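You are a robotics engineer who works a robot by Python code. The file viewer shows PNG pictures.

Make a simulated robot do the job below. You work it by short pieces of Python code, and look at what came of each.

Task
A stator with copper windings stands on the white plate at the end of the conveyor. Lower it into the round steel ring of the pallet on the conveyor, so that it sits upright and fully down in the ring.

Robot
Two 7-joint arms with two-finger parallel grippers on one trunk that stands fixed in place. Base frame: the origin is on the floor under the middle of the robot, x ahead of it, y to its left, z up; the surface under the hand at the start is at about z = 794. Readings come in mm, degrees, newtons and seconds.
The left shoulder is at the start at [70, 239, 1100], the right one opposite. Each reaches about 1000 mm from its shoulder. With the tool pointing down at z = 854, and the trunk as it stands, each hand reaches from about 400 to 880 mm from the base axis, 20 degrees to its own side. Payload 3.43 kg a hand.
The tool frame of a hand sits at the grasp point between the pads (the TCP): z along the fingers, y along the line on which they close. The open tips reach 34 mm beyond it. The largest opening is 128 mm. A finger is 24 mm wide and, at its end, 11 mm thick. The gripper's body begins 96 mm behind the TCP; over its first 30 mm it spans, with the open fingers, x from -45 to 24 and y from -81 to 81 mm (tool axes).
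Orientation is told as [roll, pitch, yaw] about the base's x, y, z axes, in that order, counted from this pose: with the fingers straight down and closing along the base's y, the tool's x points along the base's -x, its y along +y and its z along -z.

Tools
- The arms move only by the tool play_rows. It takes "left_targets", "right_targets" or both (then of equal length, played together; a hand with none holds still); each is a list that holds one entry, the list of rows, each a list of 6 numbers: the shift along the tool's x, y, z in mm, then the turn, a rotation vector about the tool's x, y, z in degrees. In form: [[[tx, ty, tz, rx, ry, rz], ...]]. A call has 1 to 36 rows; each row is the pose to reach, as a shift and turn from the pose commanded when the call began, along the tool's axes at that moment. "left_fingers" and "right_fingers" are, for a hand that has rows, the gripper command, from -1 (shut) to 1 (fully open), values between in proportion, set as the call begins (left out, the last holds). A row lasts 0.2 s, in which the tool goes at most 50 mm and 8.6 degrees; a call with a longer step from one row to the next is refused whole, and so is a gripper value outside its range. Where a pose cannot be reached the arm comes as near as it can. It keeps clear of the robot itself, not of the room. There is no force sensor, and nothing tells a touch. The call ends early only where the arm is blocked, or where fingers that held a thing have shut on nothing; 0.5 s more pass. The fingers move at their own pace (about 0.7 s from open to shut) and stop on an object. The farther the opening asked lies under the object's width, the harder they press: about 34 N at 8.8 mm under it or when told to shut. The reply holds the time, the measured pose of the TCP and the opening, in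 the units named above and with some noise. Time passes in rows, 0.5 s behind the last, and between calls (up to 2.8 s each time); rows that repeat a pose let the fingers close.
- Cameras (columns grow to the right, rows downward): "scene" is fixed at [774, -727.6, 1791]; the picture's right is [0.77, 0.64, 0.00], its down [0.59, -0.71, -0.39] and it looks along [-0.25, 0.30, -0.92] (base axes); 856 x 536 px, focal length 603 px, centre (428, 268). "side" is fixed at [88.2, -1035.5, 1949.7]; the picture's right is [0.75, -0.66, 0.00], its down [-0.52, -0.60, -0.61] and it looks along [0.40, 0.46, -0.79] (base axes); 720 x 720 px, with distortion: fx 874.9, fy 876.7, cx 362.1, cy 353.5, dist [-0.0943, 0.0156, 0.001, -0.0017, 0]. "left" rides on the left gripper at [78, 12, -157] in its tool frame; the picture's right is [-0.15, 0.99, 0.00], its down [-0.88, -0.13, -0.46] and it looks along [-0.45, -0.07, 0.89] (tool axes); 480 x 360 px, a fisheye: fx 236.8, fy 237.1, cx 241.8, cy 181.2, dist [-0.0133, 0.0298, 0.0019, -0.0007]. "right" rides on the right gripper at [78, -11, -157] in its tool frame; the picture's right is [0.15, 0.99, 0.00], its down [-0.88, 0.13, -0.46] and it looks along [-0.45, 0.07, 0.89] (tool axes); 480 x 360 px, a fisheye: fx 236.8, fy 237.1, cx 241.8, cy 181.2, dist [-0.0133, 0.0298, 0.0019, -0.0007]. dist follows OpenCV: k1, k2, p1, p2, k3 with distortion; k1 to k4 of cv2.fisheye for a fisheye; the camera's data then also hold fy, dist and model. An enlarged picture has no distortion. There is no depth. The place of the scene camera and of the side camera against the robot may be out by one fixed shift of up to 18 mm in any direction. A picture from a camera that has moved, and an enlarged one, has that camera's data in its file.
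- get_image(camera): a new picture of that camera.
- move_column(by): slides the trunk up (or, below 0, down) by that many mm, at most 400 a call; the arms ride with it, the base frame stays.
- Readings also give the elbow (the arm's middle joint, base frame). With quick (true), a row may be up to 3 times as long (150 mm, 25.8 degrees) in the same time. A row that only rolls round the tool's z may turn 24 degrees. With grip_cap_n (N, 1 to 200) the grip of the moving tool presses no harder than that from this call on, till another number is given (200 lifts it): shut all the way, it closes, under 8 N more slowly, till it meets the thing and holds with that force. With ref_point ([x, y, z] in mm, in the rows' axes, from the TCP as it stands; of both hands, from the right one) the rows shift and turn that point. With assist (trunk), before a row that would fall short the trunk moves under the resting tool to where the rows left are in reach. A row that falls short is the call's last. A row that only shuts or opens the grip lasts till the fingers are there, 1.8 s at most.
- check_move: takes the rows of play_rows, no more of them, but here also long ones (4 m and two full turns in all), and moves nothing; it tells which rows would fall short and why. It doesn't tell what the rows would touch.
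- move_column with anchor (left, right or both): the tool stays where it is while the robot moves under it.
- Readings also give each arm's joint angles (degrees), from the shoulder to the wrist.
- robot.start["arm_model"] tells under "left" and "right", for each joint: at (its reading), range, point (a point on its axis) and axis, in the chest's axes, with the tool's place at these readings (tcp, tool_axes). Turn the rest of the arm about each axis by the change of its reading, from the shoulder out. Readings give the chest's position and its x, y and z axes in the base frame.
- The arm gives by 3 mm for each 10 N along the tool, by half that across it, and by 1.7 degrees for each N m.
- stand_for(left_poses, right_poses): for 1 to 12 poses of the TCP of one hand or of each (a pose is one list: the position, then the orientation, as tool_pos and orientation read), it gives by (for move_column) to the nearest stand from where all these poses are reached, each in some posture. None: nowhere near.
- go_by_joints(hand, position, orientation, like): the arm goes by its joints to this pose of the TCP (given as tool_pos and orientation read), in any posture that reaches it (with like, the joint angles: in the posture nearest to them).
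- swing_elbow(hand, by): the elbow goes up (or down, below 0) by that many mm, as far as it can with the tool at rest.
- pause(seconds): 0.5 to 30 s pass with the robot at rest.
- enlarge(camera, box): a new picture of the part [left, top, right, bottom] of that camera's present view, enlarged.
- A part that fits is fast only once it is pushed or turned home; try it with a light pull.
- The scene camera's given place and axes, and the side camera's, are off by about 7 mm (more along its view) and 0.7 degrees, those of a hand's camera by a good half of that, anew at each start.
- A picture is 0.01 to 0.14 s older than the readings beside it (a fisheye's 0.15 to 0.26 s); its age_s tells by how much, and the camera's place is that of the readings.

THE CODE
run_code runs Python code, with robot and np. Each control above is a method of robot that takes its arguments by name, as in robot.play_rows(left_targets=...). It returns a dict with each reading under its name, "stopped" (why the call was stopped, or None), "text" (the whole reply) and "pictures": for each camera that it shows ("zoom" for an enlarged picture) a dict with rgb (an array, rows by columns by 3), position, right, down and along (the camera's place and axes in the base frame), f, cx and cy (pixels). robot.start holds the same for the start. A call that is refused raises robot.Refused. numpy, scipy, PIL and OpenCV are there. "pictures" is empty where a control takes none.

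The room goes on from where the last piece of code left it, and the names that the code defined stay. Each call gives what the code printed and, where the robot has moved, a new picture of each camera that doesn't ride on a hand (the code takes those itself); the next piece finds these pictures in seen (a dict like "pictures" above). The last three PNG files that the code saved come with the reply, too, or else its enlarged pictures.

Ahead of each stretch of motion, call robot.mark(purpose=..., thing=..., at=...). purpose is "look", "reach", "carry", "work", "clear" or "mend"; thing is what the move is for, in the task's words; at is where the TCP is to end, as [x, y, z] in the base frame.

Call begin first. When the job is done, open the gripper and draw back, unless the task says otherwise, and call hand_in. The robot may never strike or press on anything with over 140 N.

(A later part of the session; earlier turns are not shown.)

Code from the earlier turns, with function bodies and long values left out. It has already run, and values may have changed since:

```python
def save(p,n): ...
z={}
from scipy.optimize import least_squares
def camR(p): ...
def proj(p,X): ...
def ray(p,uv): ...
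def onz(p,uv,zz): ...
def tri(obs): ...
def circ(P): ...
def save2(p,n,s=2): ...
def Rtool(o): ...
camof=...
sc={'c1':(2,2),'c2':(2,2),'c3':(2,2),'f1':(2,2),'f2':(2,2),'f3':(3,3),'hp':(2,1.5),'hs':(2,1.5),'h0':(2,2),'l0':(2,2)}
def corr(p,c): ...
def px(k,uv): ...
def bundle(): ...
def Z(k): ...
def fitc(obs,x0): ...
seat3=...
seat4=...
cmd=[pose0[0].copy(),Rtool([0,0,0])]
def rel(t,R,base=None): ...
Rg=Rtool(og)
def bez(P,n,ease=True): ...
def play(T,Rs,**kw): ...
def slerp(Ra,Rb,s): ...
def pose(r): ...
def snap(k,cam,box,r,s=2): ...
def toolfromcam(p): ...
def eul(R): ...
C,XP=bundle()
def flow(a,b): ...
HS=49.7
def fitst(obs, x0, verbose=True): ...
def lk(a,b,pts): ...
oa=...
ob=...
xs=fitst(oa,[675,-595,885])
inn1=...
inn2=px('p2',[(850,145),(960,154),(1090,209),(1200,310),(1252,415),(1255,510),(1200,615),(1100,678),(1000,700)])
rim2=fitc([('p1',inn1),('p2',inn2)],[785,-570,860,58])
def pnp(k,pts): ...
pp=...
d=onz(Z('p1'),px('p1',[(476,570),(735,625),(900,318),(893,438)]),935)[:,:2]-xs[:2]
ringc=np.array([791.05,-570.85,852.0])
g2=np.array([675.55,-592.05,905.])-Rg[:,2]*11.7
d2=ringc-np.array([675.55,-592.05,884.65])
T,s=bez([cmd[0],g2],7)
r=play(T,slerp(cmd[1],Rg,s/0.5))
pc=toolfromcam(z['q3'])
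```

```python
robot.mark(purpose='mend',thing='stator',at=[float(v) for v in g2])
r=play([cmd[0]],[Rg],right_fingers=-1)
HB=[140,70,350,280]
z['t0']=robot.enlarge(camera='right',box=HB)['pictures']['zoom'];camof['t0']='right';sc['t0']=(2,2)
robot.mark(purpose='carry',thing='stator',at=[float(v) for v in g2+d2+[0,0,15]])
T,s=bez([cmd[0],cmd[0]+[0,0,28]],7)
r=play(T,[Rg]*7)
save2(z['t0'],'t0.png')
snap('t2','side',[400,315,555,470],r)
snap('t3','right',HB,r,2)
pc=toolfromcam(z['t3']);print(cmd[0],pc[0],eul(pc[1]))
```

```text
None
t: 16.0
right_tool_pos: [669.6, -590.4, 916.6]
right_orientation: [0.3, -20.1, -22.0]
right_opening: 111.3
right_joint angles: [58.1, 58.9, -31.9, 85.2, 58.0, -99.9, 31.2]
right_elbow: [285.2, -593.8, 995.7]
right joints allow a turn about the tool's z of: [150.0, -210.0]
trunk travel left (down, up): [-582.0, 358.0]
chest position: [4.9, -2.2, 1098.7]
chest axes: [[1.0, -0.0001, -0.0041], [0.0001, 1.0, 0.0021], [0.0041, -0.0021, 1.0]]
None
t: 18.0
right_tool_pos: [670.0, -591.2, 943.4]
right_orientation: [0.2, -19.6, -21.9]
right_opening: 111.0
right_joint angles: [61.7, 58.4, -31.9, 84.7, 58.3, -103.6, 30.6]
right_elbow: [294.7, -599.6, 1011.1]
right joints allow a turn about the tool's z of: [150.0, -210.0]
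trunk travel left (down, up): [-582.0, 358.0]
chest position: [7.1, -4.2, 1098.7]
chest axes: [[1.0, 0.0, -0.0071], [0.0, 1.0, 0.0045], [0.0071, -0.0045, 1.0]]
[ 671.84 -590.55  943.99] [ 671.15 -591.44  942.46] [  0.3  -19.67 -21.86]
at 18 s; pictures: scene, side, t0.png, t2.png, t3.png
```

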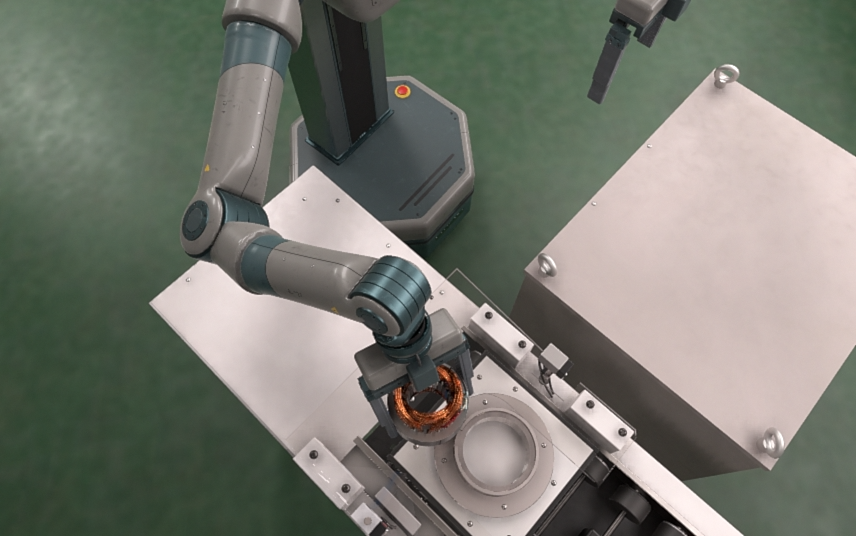

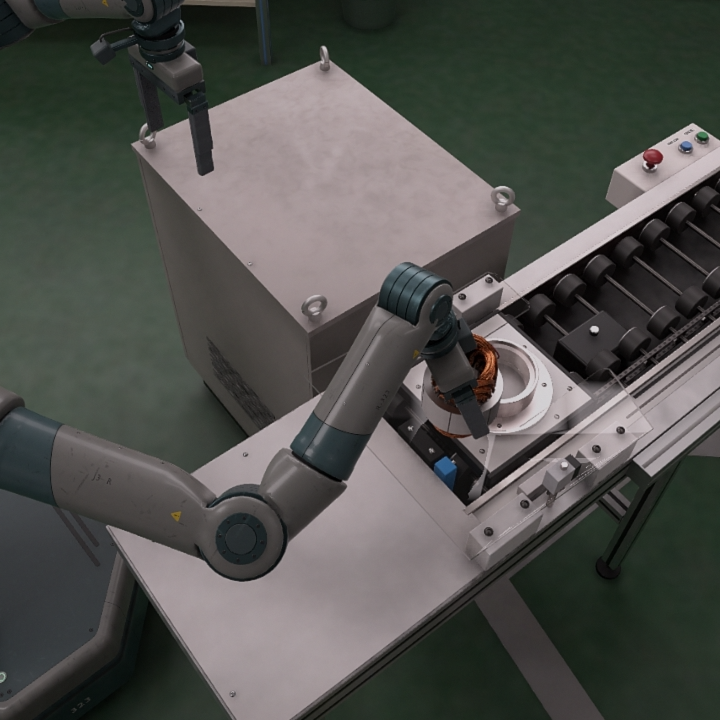

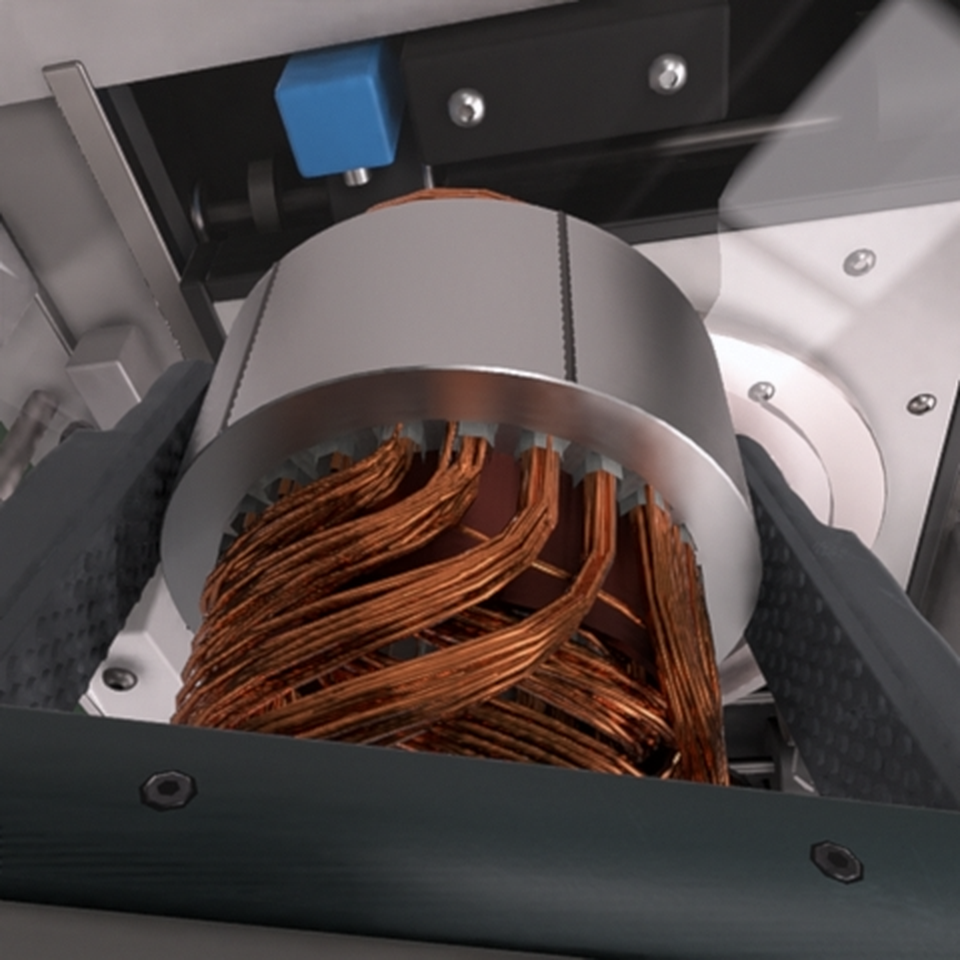

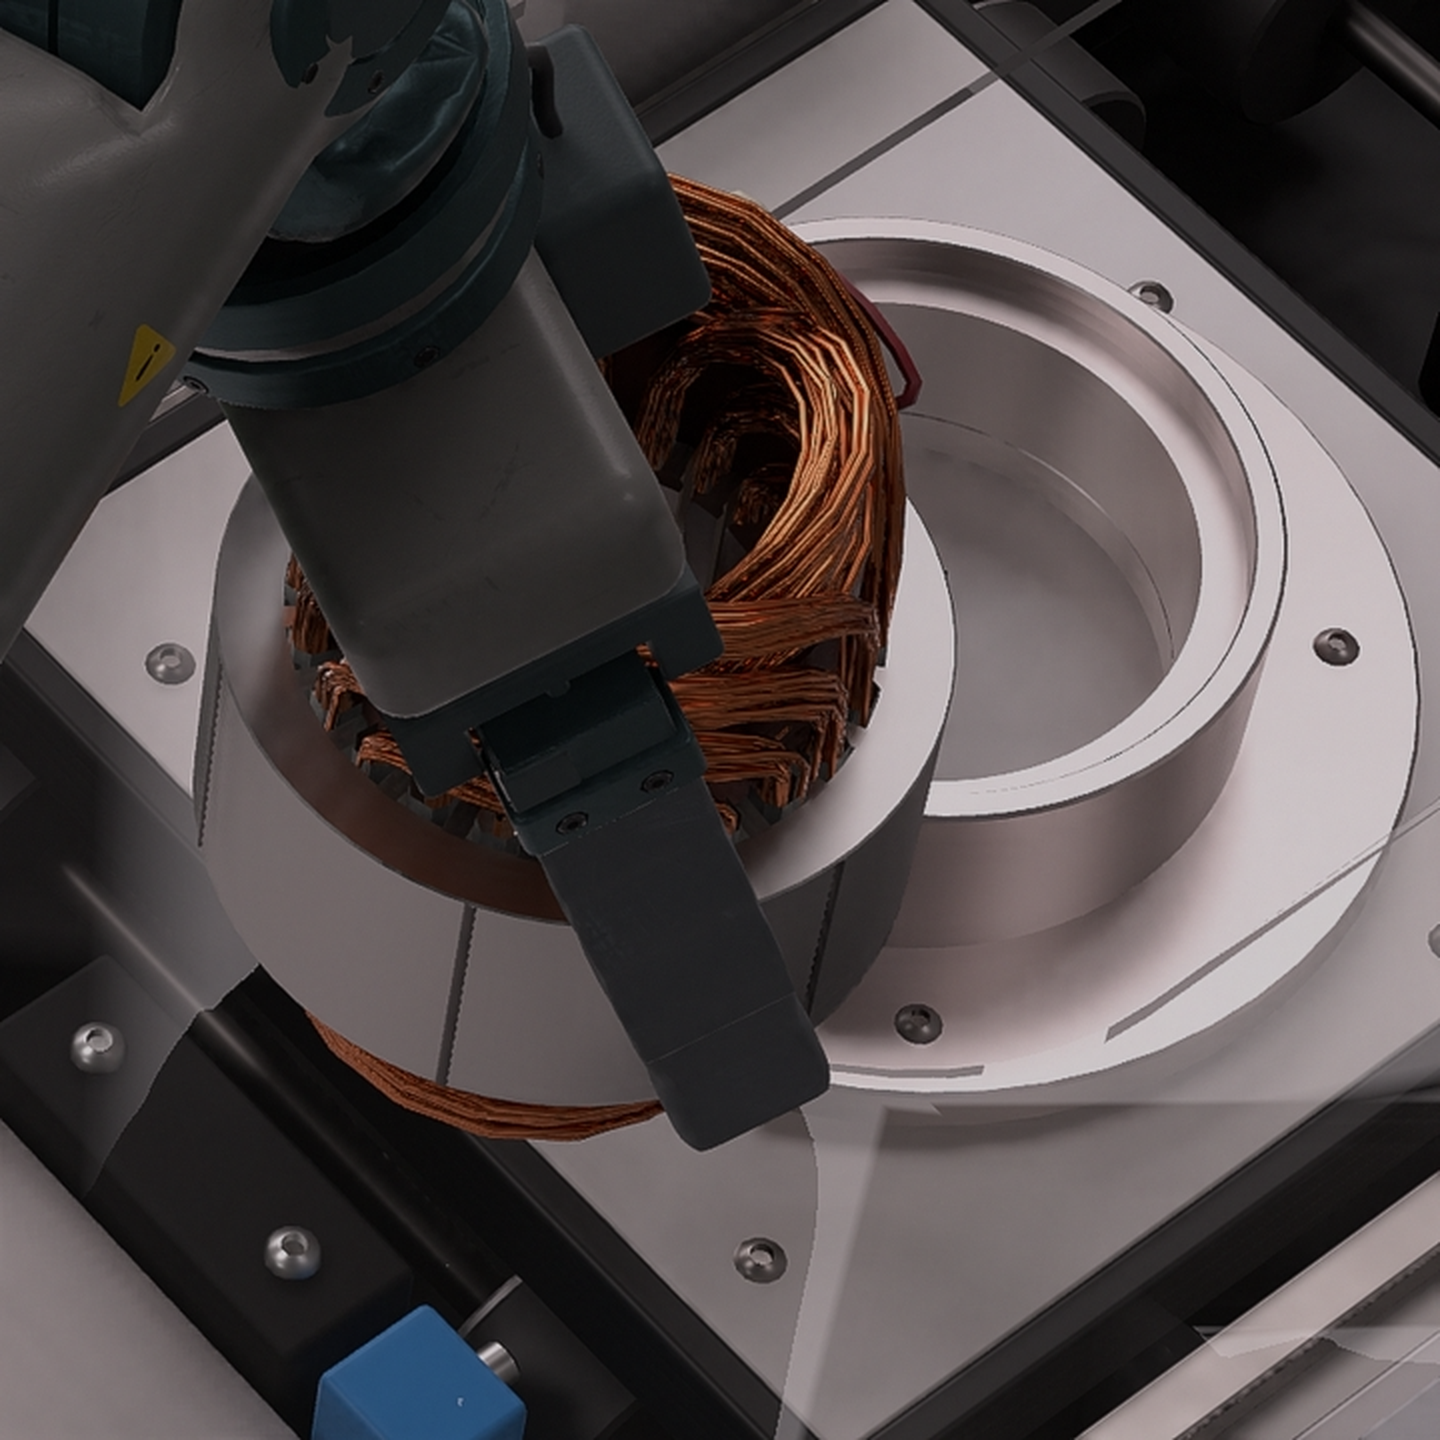

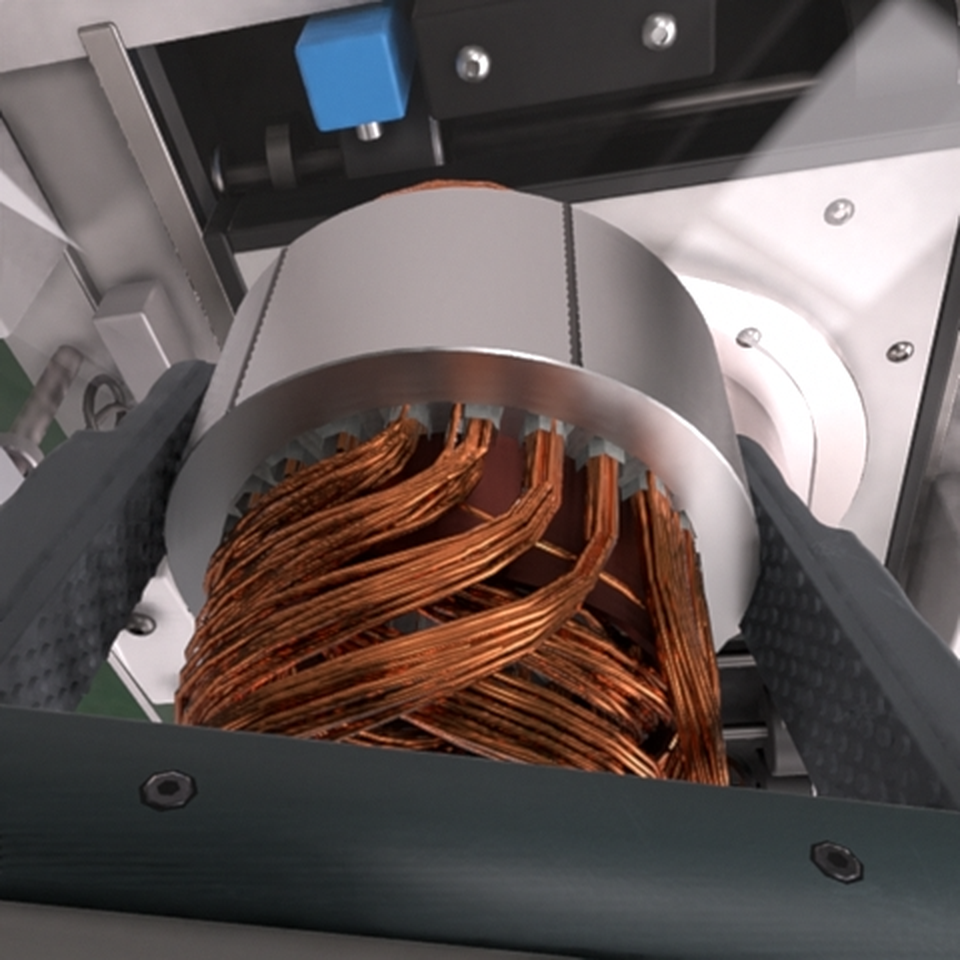

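```python
def intool(k,top,bot,x0):
    x=fitst([(k,HS,top),(k,0,bot)],x0);t,R=toolfromcam(z[k]);print('  rel to tcp',x[:3]-t,'tool',R.T@(x[:3]-t));return x
intool('t0',[(190,632),(162,550),(180,478),(228,425),(320,381),(440,366),(572,381),(660,418),(735,488),(762,570),(748,628)],[(277,262),(350,217),(450,199),(562,211),(640,251),(700,316)],[675,-592,885])
intool('t3',[(192,612),(166,535),(183,464),(232,409),(320,364),(440,348),(577,366),(660,403),(735,478),(758,555),(745,615)],[(288,246),(360,204),(450,187),(566,202),(640,244),(697,312)],[675,-592,905])
fitst([('t2',HS,[(245,482),(217,590),(222,655),(265,760),(360,848),(470,903),(565,922),(765,896),(838,861),(915,785),(956,660),(947,572),(910,502)]),('t2',0,[(201,845),(240,935),(310,1016),(440,1085),(550,1106),(650,1100),(820,1025),(875,960)])],[675,-592,905])
```

```text
bottom [ 674.27 -591.03  884.65] tilt deg [0.11 0.27] rms 0.22632939853091252
  rel to tcp [  4.32  -1.68 -30.17] tool [ 5.94 -0.09 29.94]
bottom [ 675.62 -593.17  908.23] tilt deg [0.03 0.06] rms 0.27811519152317793
  rel to tcp [  4.47  -1.73 -34.23] tool [ 7.01 -0.12 33.85]
bottom [ 677.61 -592.28  905.06] tilt deg [0.2  0.23] rms 0.222321931747125
at 18 s; pictures: none, as the robot has not moved
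```

```python
sb_now=np.array([676.4,-593.2,908.])
hov=cmd[0]+np.r_[ringc[:2]-sb_now[:2],10]
T,s=bez([cmd[0],hov],13)
robot.mark(purpose='carry',thing='stator',at=[float(v) for v in np.r_[hov[:2],900]])
r=play(T,[Rg]*len(T))
B1=[430,390,560,512];B2=[435,305,570,440]
snap('u1','scene',B1,r)
snap('u2','side',B2,r)
snap('u3','right',HB,r,3)
pc=toolfromcam(z['u3']);print(cmd[0],pc[0],eul(pc[1]))
```

```text
None
t: 21.7
right_tool_pos: [782.9, -567.6, 955.4]
right_orientation: [0.0, -19.9, -21.9]
right_opening: 110.8
right_joint angles: [75.7, 43.2, -38.3, 58.7, 47.7, -98.9, 21.2]
right_elbow: [392.4, -517.9, 1044.8]
right joints allow a turn about the tool's z of: [200.0, -200.0]
trunk travel left (down, up): [-582.0, 358.0]
chest position: [8.2, -3.7, 1099.1]
chest axes: [[1.0, 0.0, -0.0079], [0.0, 1.0, 0.004], [0.0079, -0.004, 1.0]]
[ 786.49 -568.2   953.99] [ 783.49 -568.73  953.47] [ -0.03 -19.97 -21.77]
at 22 s; pictures: scene, side, u1.png, u2.png, u3.png
```

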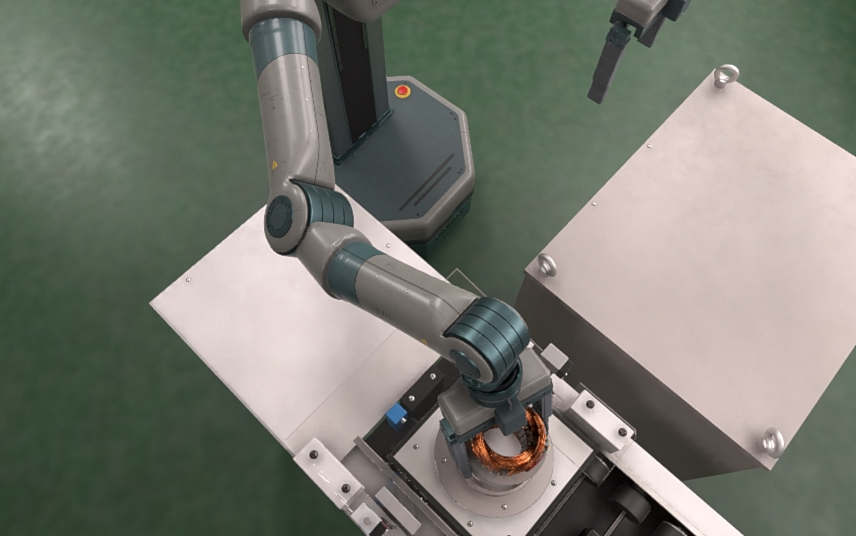

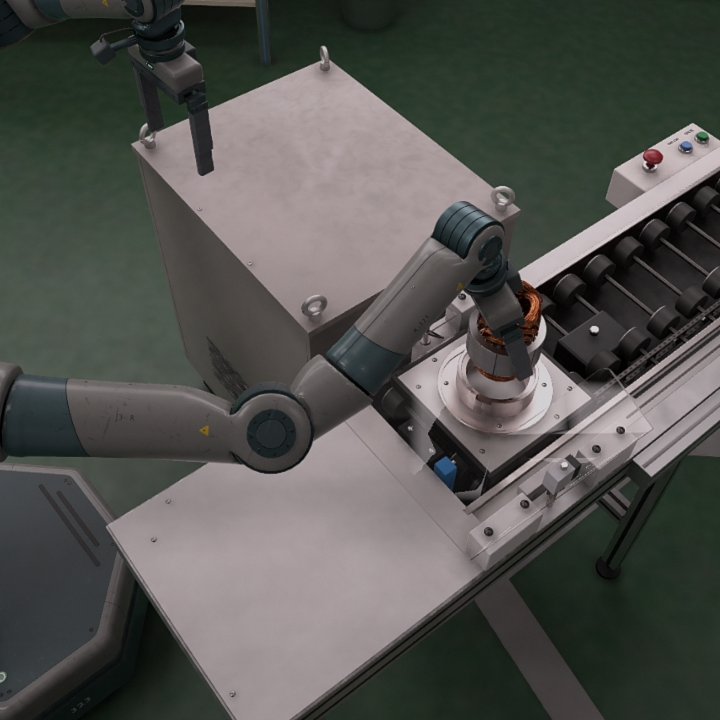

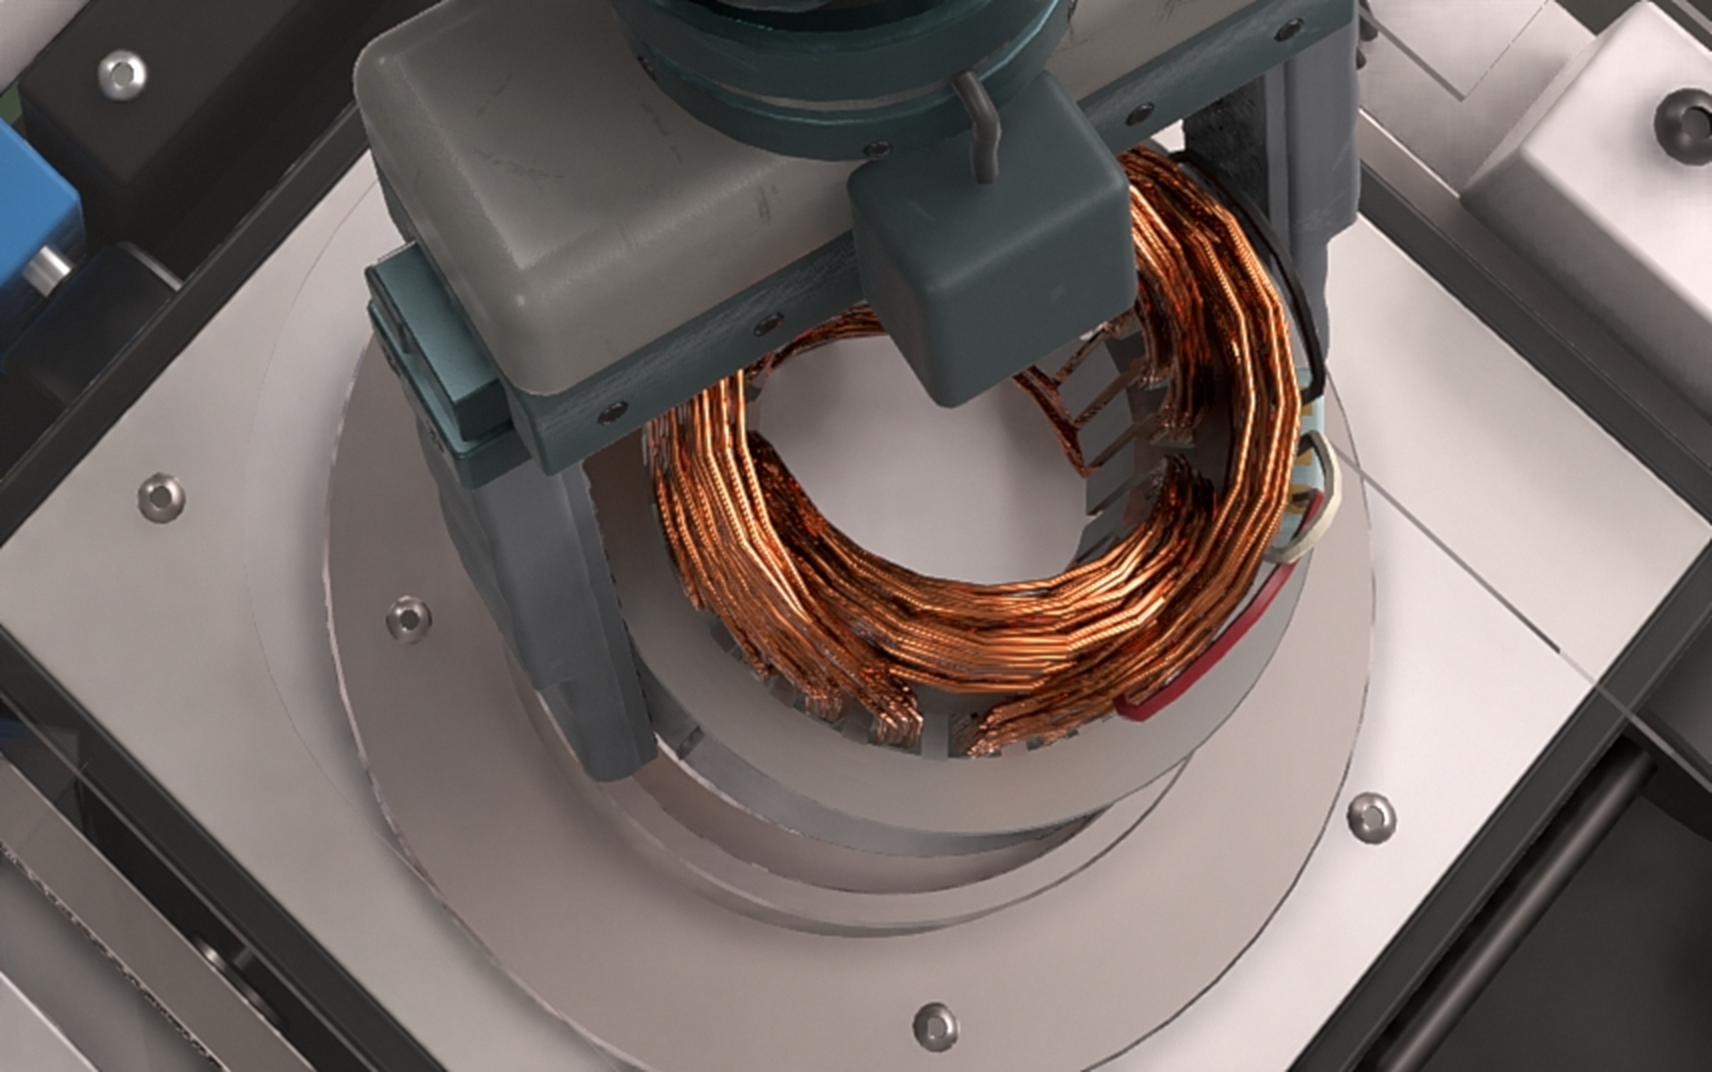

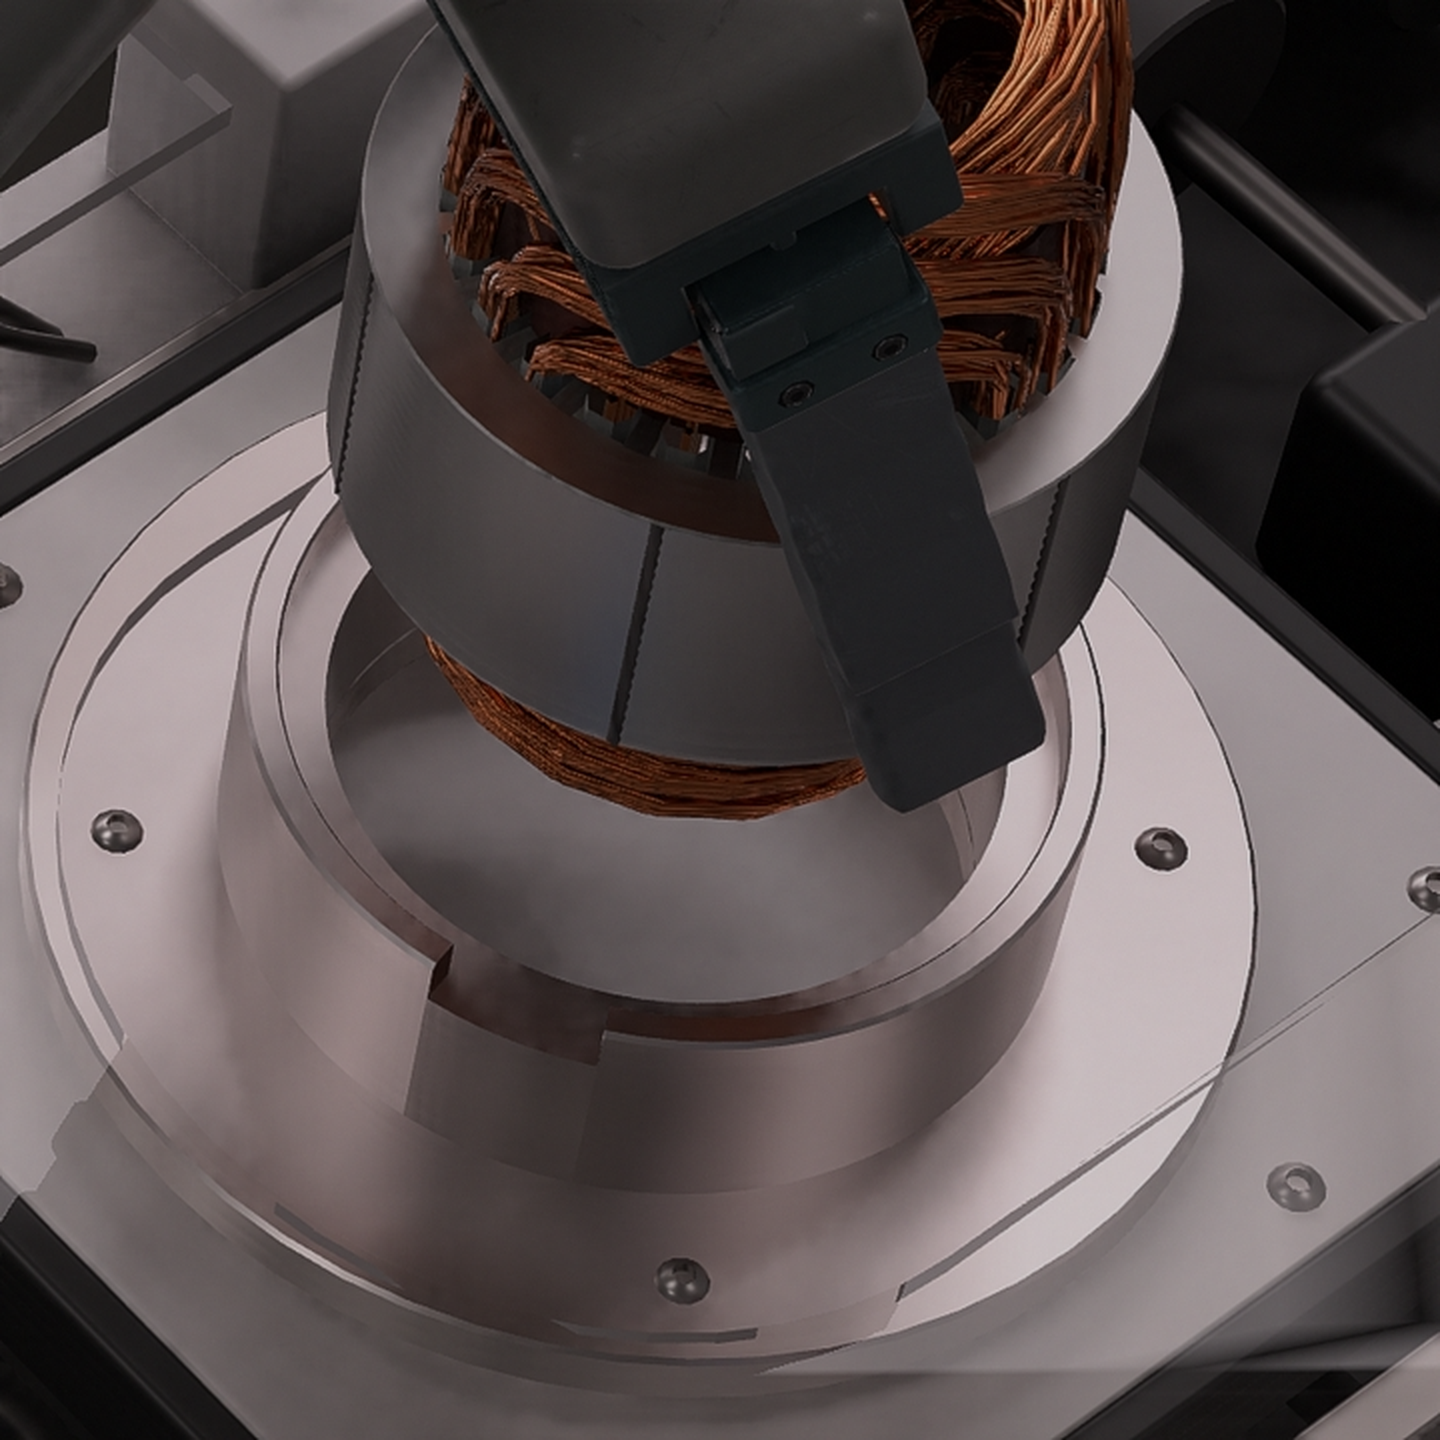

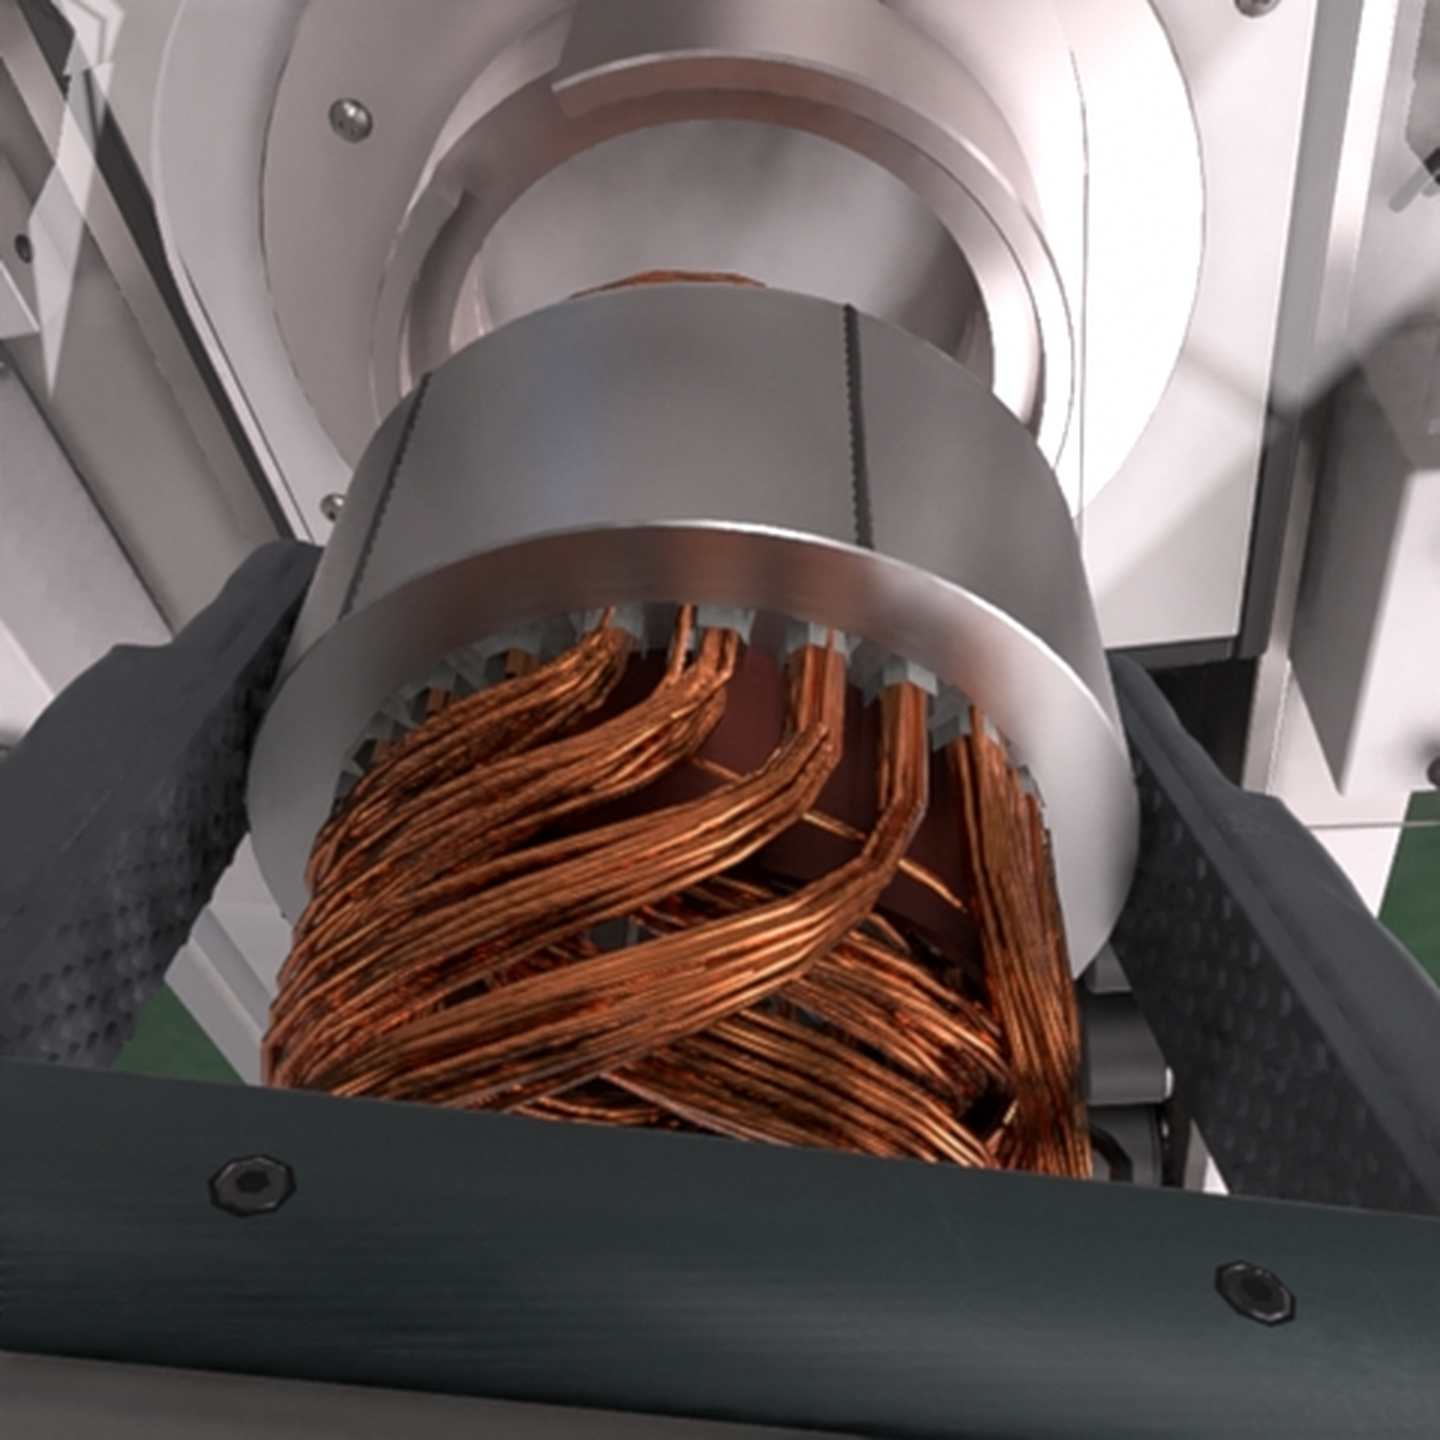

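```python
oa=[('u1',HS,[(640,650),(699,727),(770,782),(860,821),(960,834),(1060,822),(1150,784),(1230,715),(1290,620)]),
('u1',0,[(680,756),(740,805),(820,842),(910,856),(990,849)]),
('u2',HS,[(432,30),(385,100),(362,190),(373,275),(420,375),(520,463),(658,524),(770,545),(995,511),(1060,479),(1140,398),(1183,260),(1170,180),(1137,115)]),
('u2',0,[(337,492),(370,565),(428,636),(520,705),(613,743),(720,764),(850,761),(1060,648),(1100,585)])]
xs=fitst(oa,[790,-570,918])
u3t=[(288,920),(250,830),(256,740),(295,665),(346,614),(460,556),(580,527),(690,520),(790,528),(866,548),(980,600),(1080,685),(1137,800),(1125,900),(1080,972)]
u3b=[(360,460),(428,372),(520,318),(600,293),(690,282),(770,288),(849,305),(930,343),(1000,396),(1055,475)]
xh=intool('u3',u3t,u3b,[790,-570,918])
bore3=px('u3',[(452,340),(463,275),(500,213),(570,156),(650,126),(720,119),(800,129),(880,165),(950,237),(985,310),(993,370)])
print('hand bore',circ(onz(Z('u3'),bore3,852)),circ(onz(Z('u3'),bore3,851)))
bore2=px('u2',[(368,570),(335,635),(325,710),(350,810),(420,900),(520,968),(620,997),(700,1003),(800,988),(900,935),(975,855),(1003,780)])
print('side bore',circ(onz(Z('u2'),bore2,852)),'orig',circ(onz(Z('r4'),seat4,852)),circ(onz(Z('r3'),seat3,852)))
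for nm,a,b in[('P',(408,620),(682,1280)),('R',(936,1026),(1161,848))]:
    X,e=tri([(Z('u1'),px('u1',a)),(Z('u2'),px('u2',b))]);print(nm,X-XP[nm],e[0])
for sy in(1,-1):
  for sx in (1,-1):
    print(pc[0]+pc[1]@np.array([sx*11.6,sy*56,32.2])-xh[:3])
```

```text
bottom [ 790.05 -570.59  919.06] tilt deg [-0.36  0.46] rms 0.25283932218146027
bottom [ 788.07 -570.52  919.66] tilt deg [-0.3   0.43] rms 0.15673773196853483
  rel to tcp [  4.58  -1.79 -33.81] tool [ 6.93  0.05 33.46]
hand bore (array([ 788.83, -571.44]), np.float64(50.438250882008425), np.float64(0.2141172114418617)) (array([ 789.42, -571.62]), np.float64(50.657411810328135), np.float64(0.21504757928784493))
side bore (array([ 790.09, -570.46]), np.float64(49.643345082398426), np.float64(0.3637179317636734)) orig (array([ 774.79, -570.05]), np.float64(50.18088826534257), np.float64(0.34043736495942223)) (array([ 774.66, -569.78]), np.float64(50.13756678812701), np.float64(0.3465156781575209))
P [16.54 -0.88 -0.48] 0.10385829548028942
R [16.54 -0.82 -0.76] 0.018412691492103183
[16.28 53.74 -0.44]
[36.53 45.65  7.48]
[-25.27 -50.27  -0.39]
[ -5.02 -58.35   7.54]
at 22 s; pictures: none, as the robot has not moved
```

```python
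tgt=cmd[0]+[0.2,-0.4,-55]
robot.mark(purpose='carry',thing='stator',at=[float(v) for v in tgt-[0,0,3]])
T,s=bez([cmd[0],tgt],9)
r=play(T,[Rg]*len(T))
snap('v1','scene',B1,r)
snap('v2','side',B2,r)
snap('v3','right',HB,r,3)
pc=toolfromcam(z['v3']);print(cmd[0],pc[0],eul(pc[1]));print(flow('u3','v3'))
```

```text
None
t: 23.7
right_tool_pos: [784.6, -569.0, 899.7]
right_orientation: [0.0, -19.9, -21.8]
right_opening: 110.8
right_joint angles: [70.3, 44.0, -39.0, 59.8, 48.6, -93.8, 22.6]
right_elbow: [381.9, -520.6, 1018.8]
right joints allow a turn about the tool's z of: [200.0, -200.0]
trunk travel left (down, up): [-582.0, 358.0]
chest position: [8.7, -4.2, 1100.4]
chest axes: [[1.0, 0.0, -0.008], [0.0, 1.0, 0.0041], [0.008, -0.0041, 1.0]]
[ 786.69 -568.6   898.99] [ 784.66 -568.6   898.22] [  0.03 -19.95 -21.83]
((0.03359574392227671, -0.0021627062985487555), 0.929679914812247)
at 24 s; pictures: scene, side, v1.png, v2.png, v3.png
```

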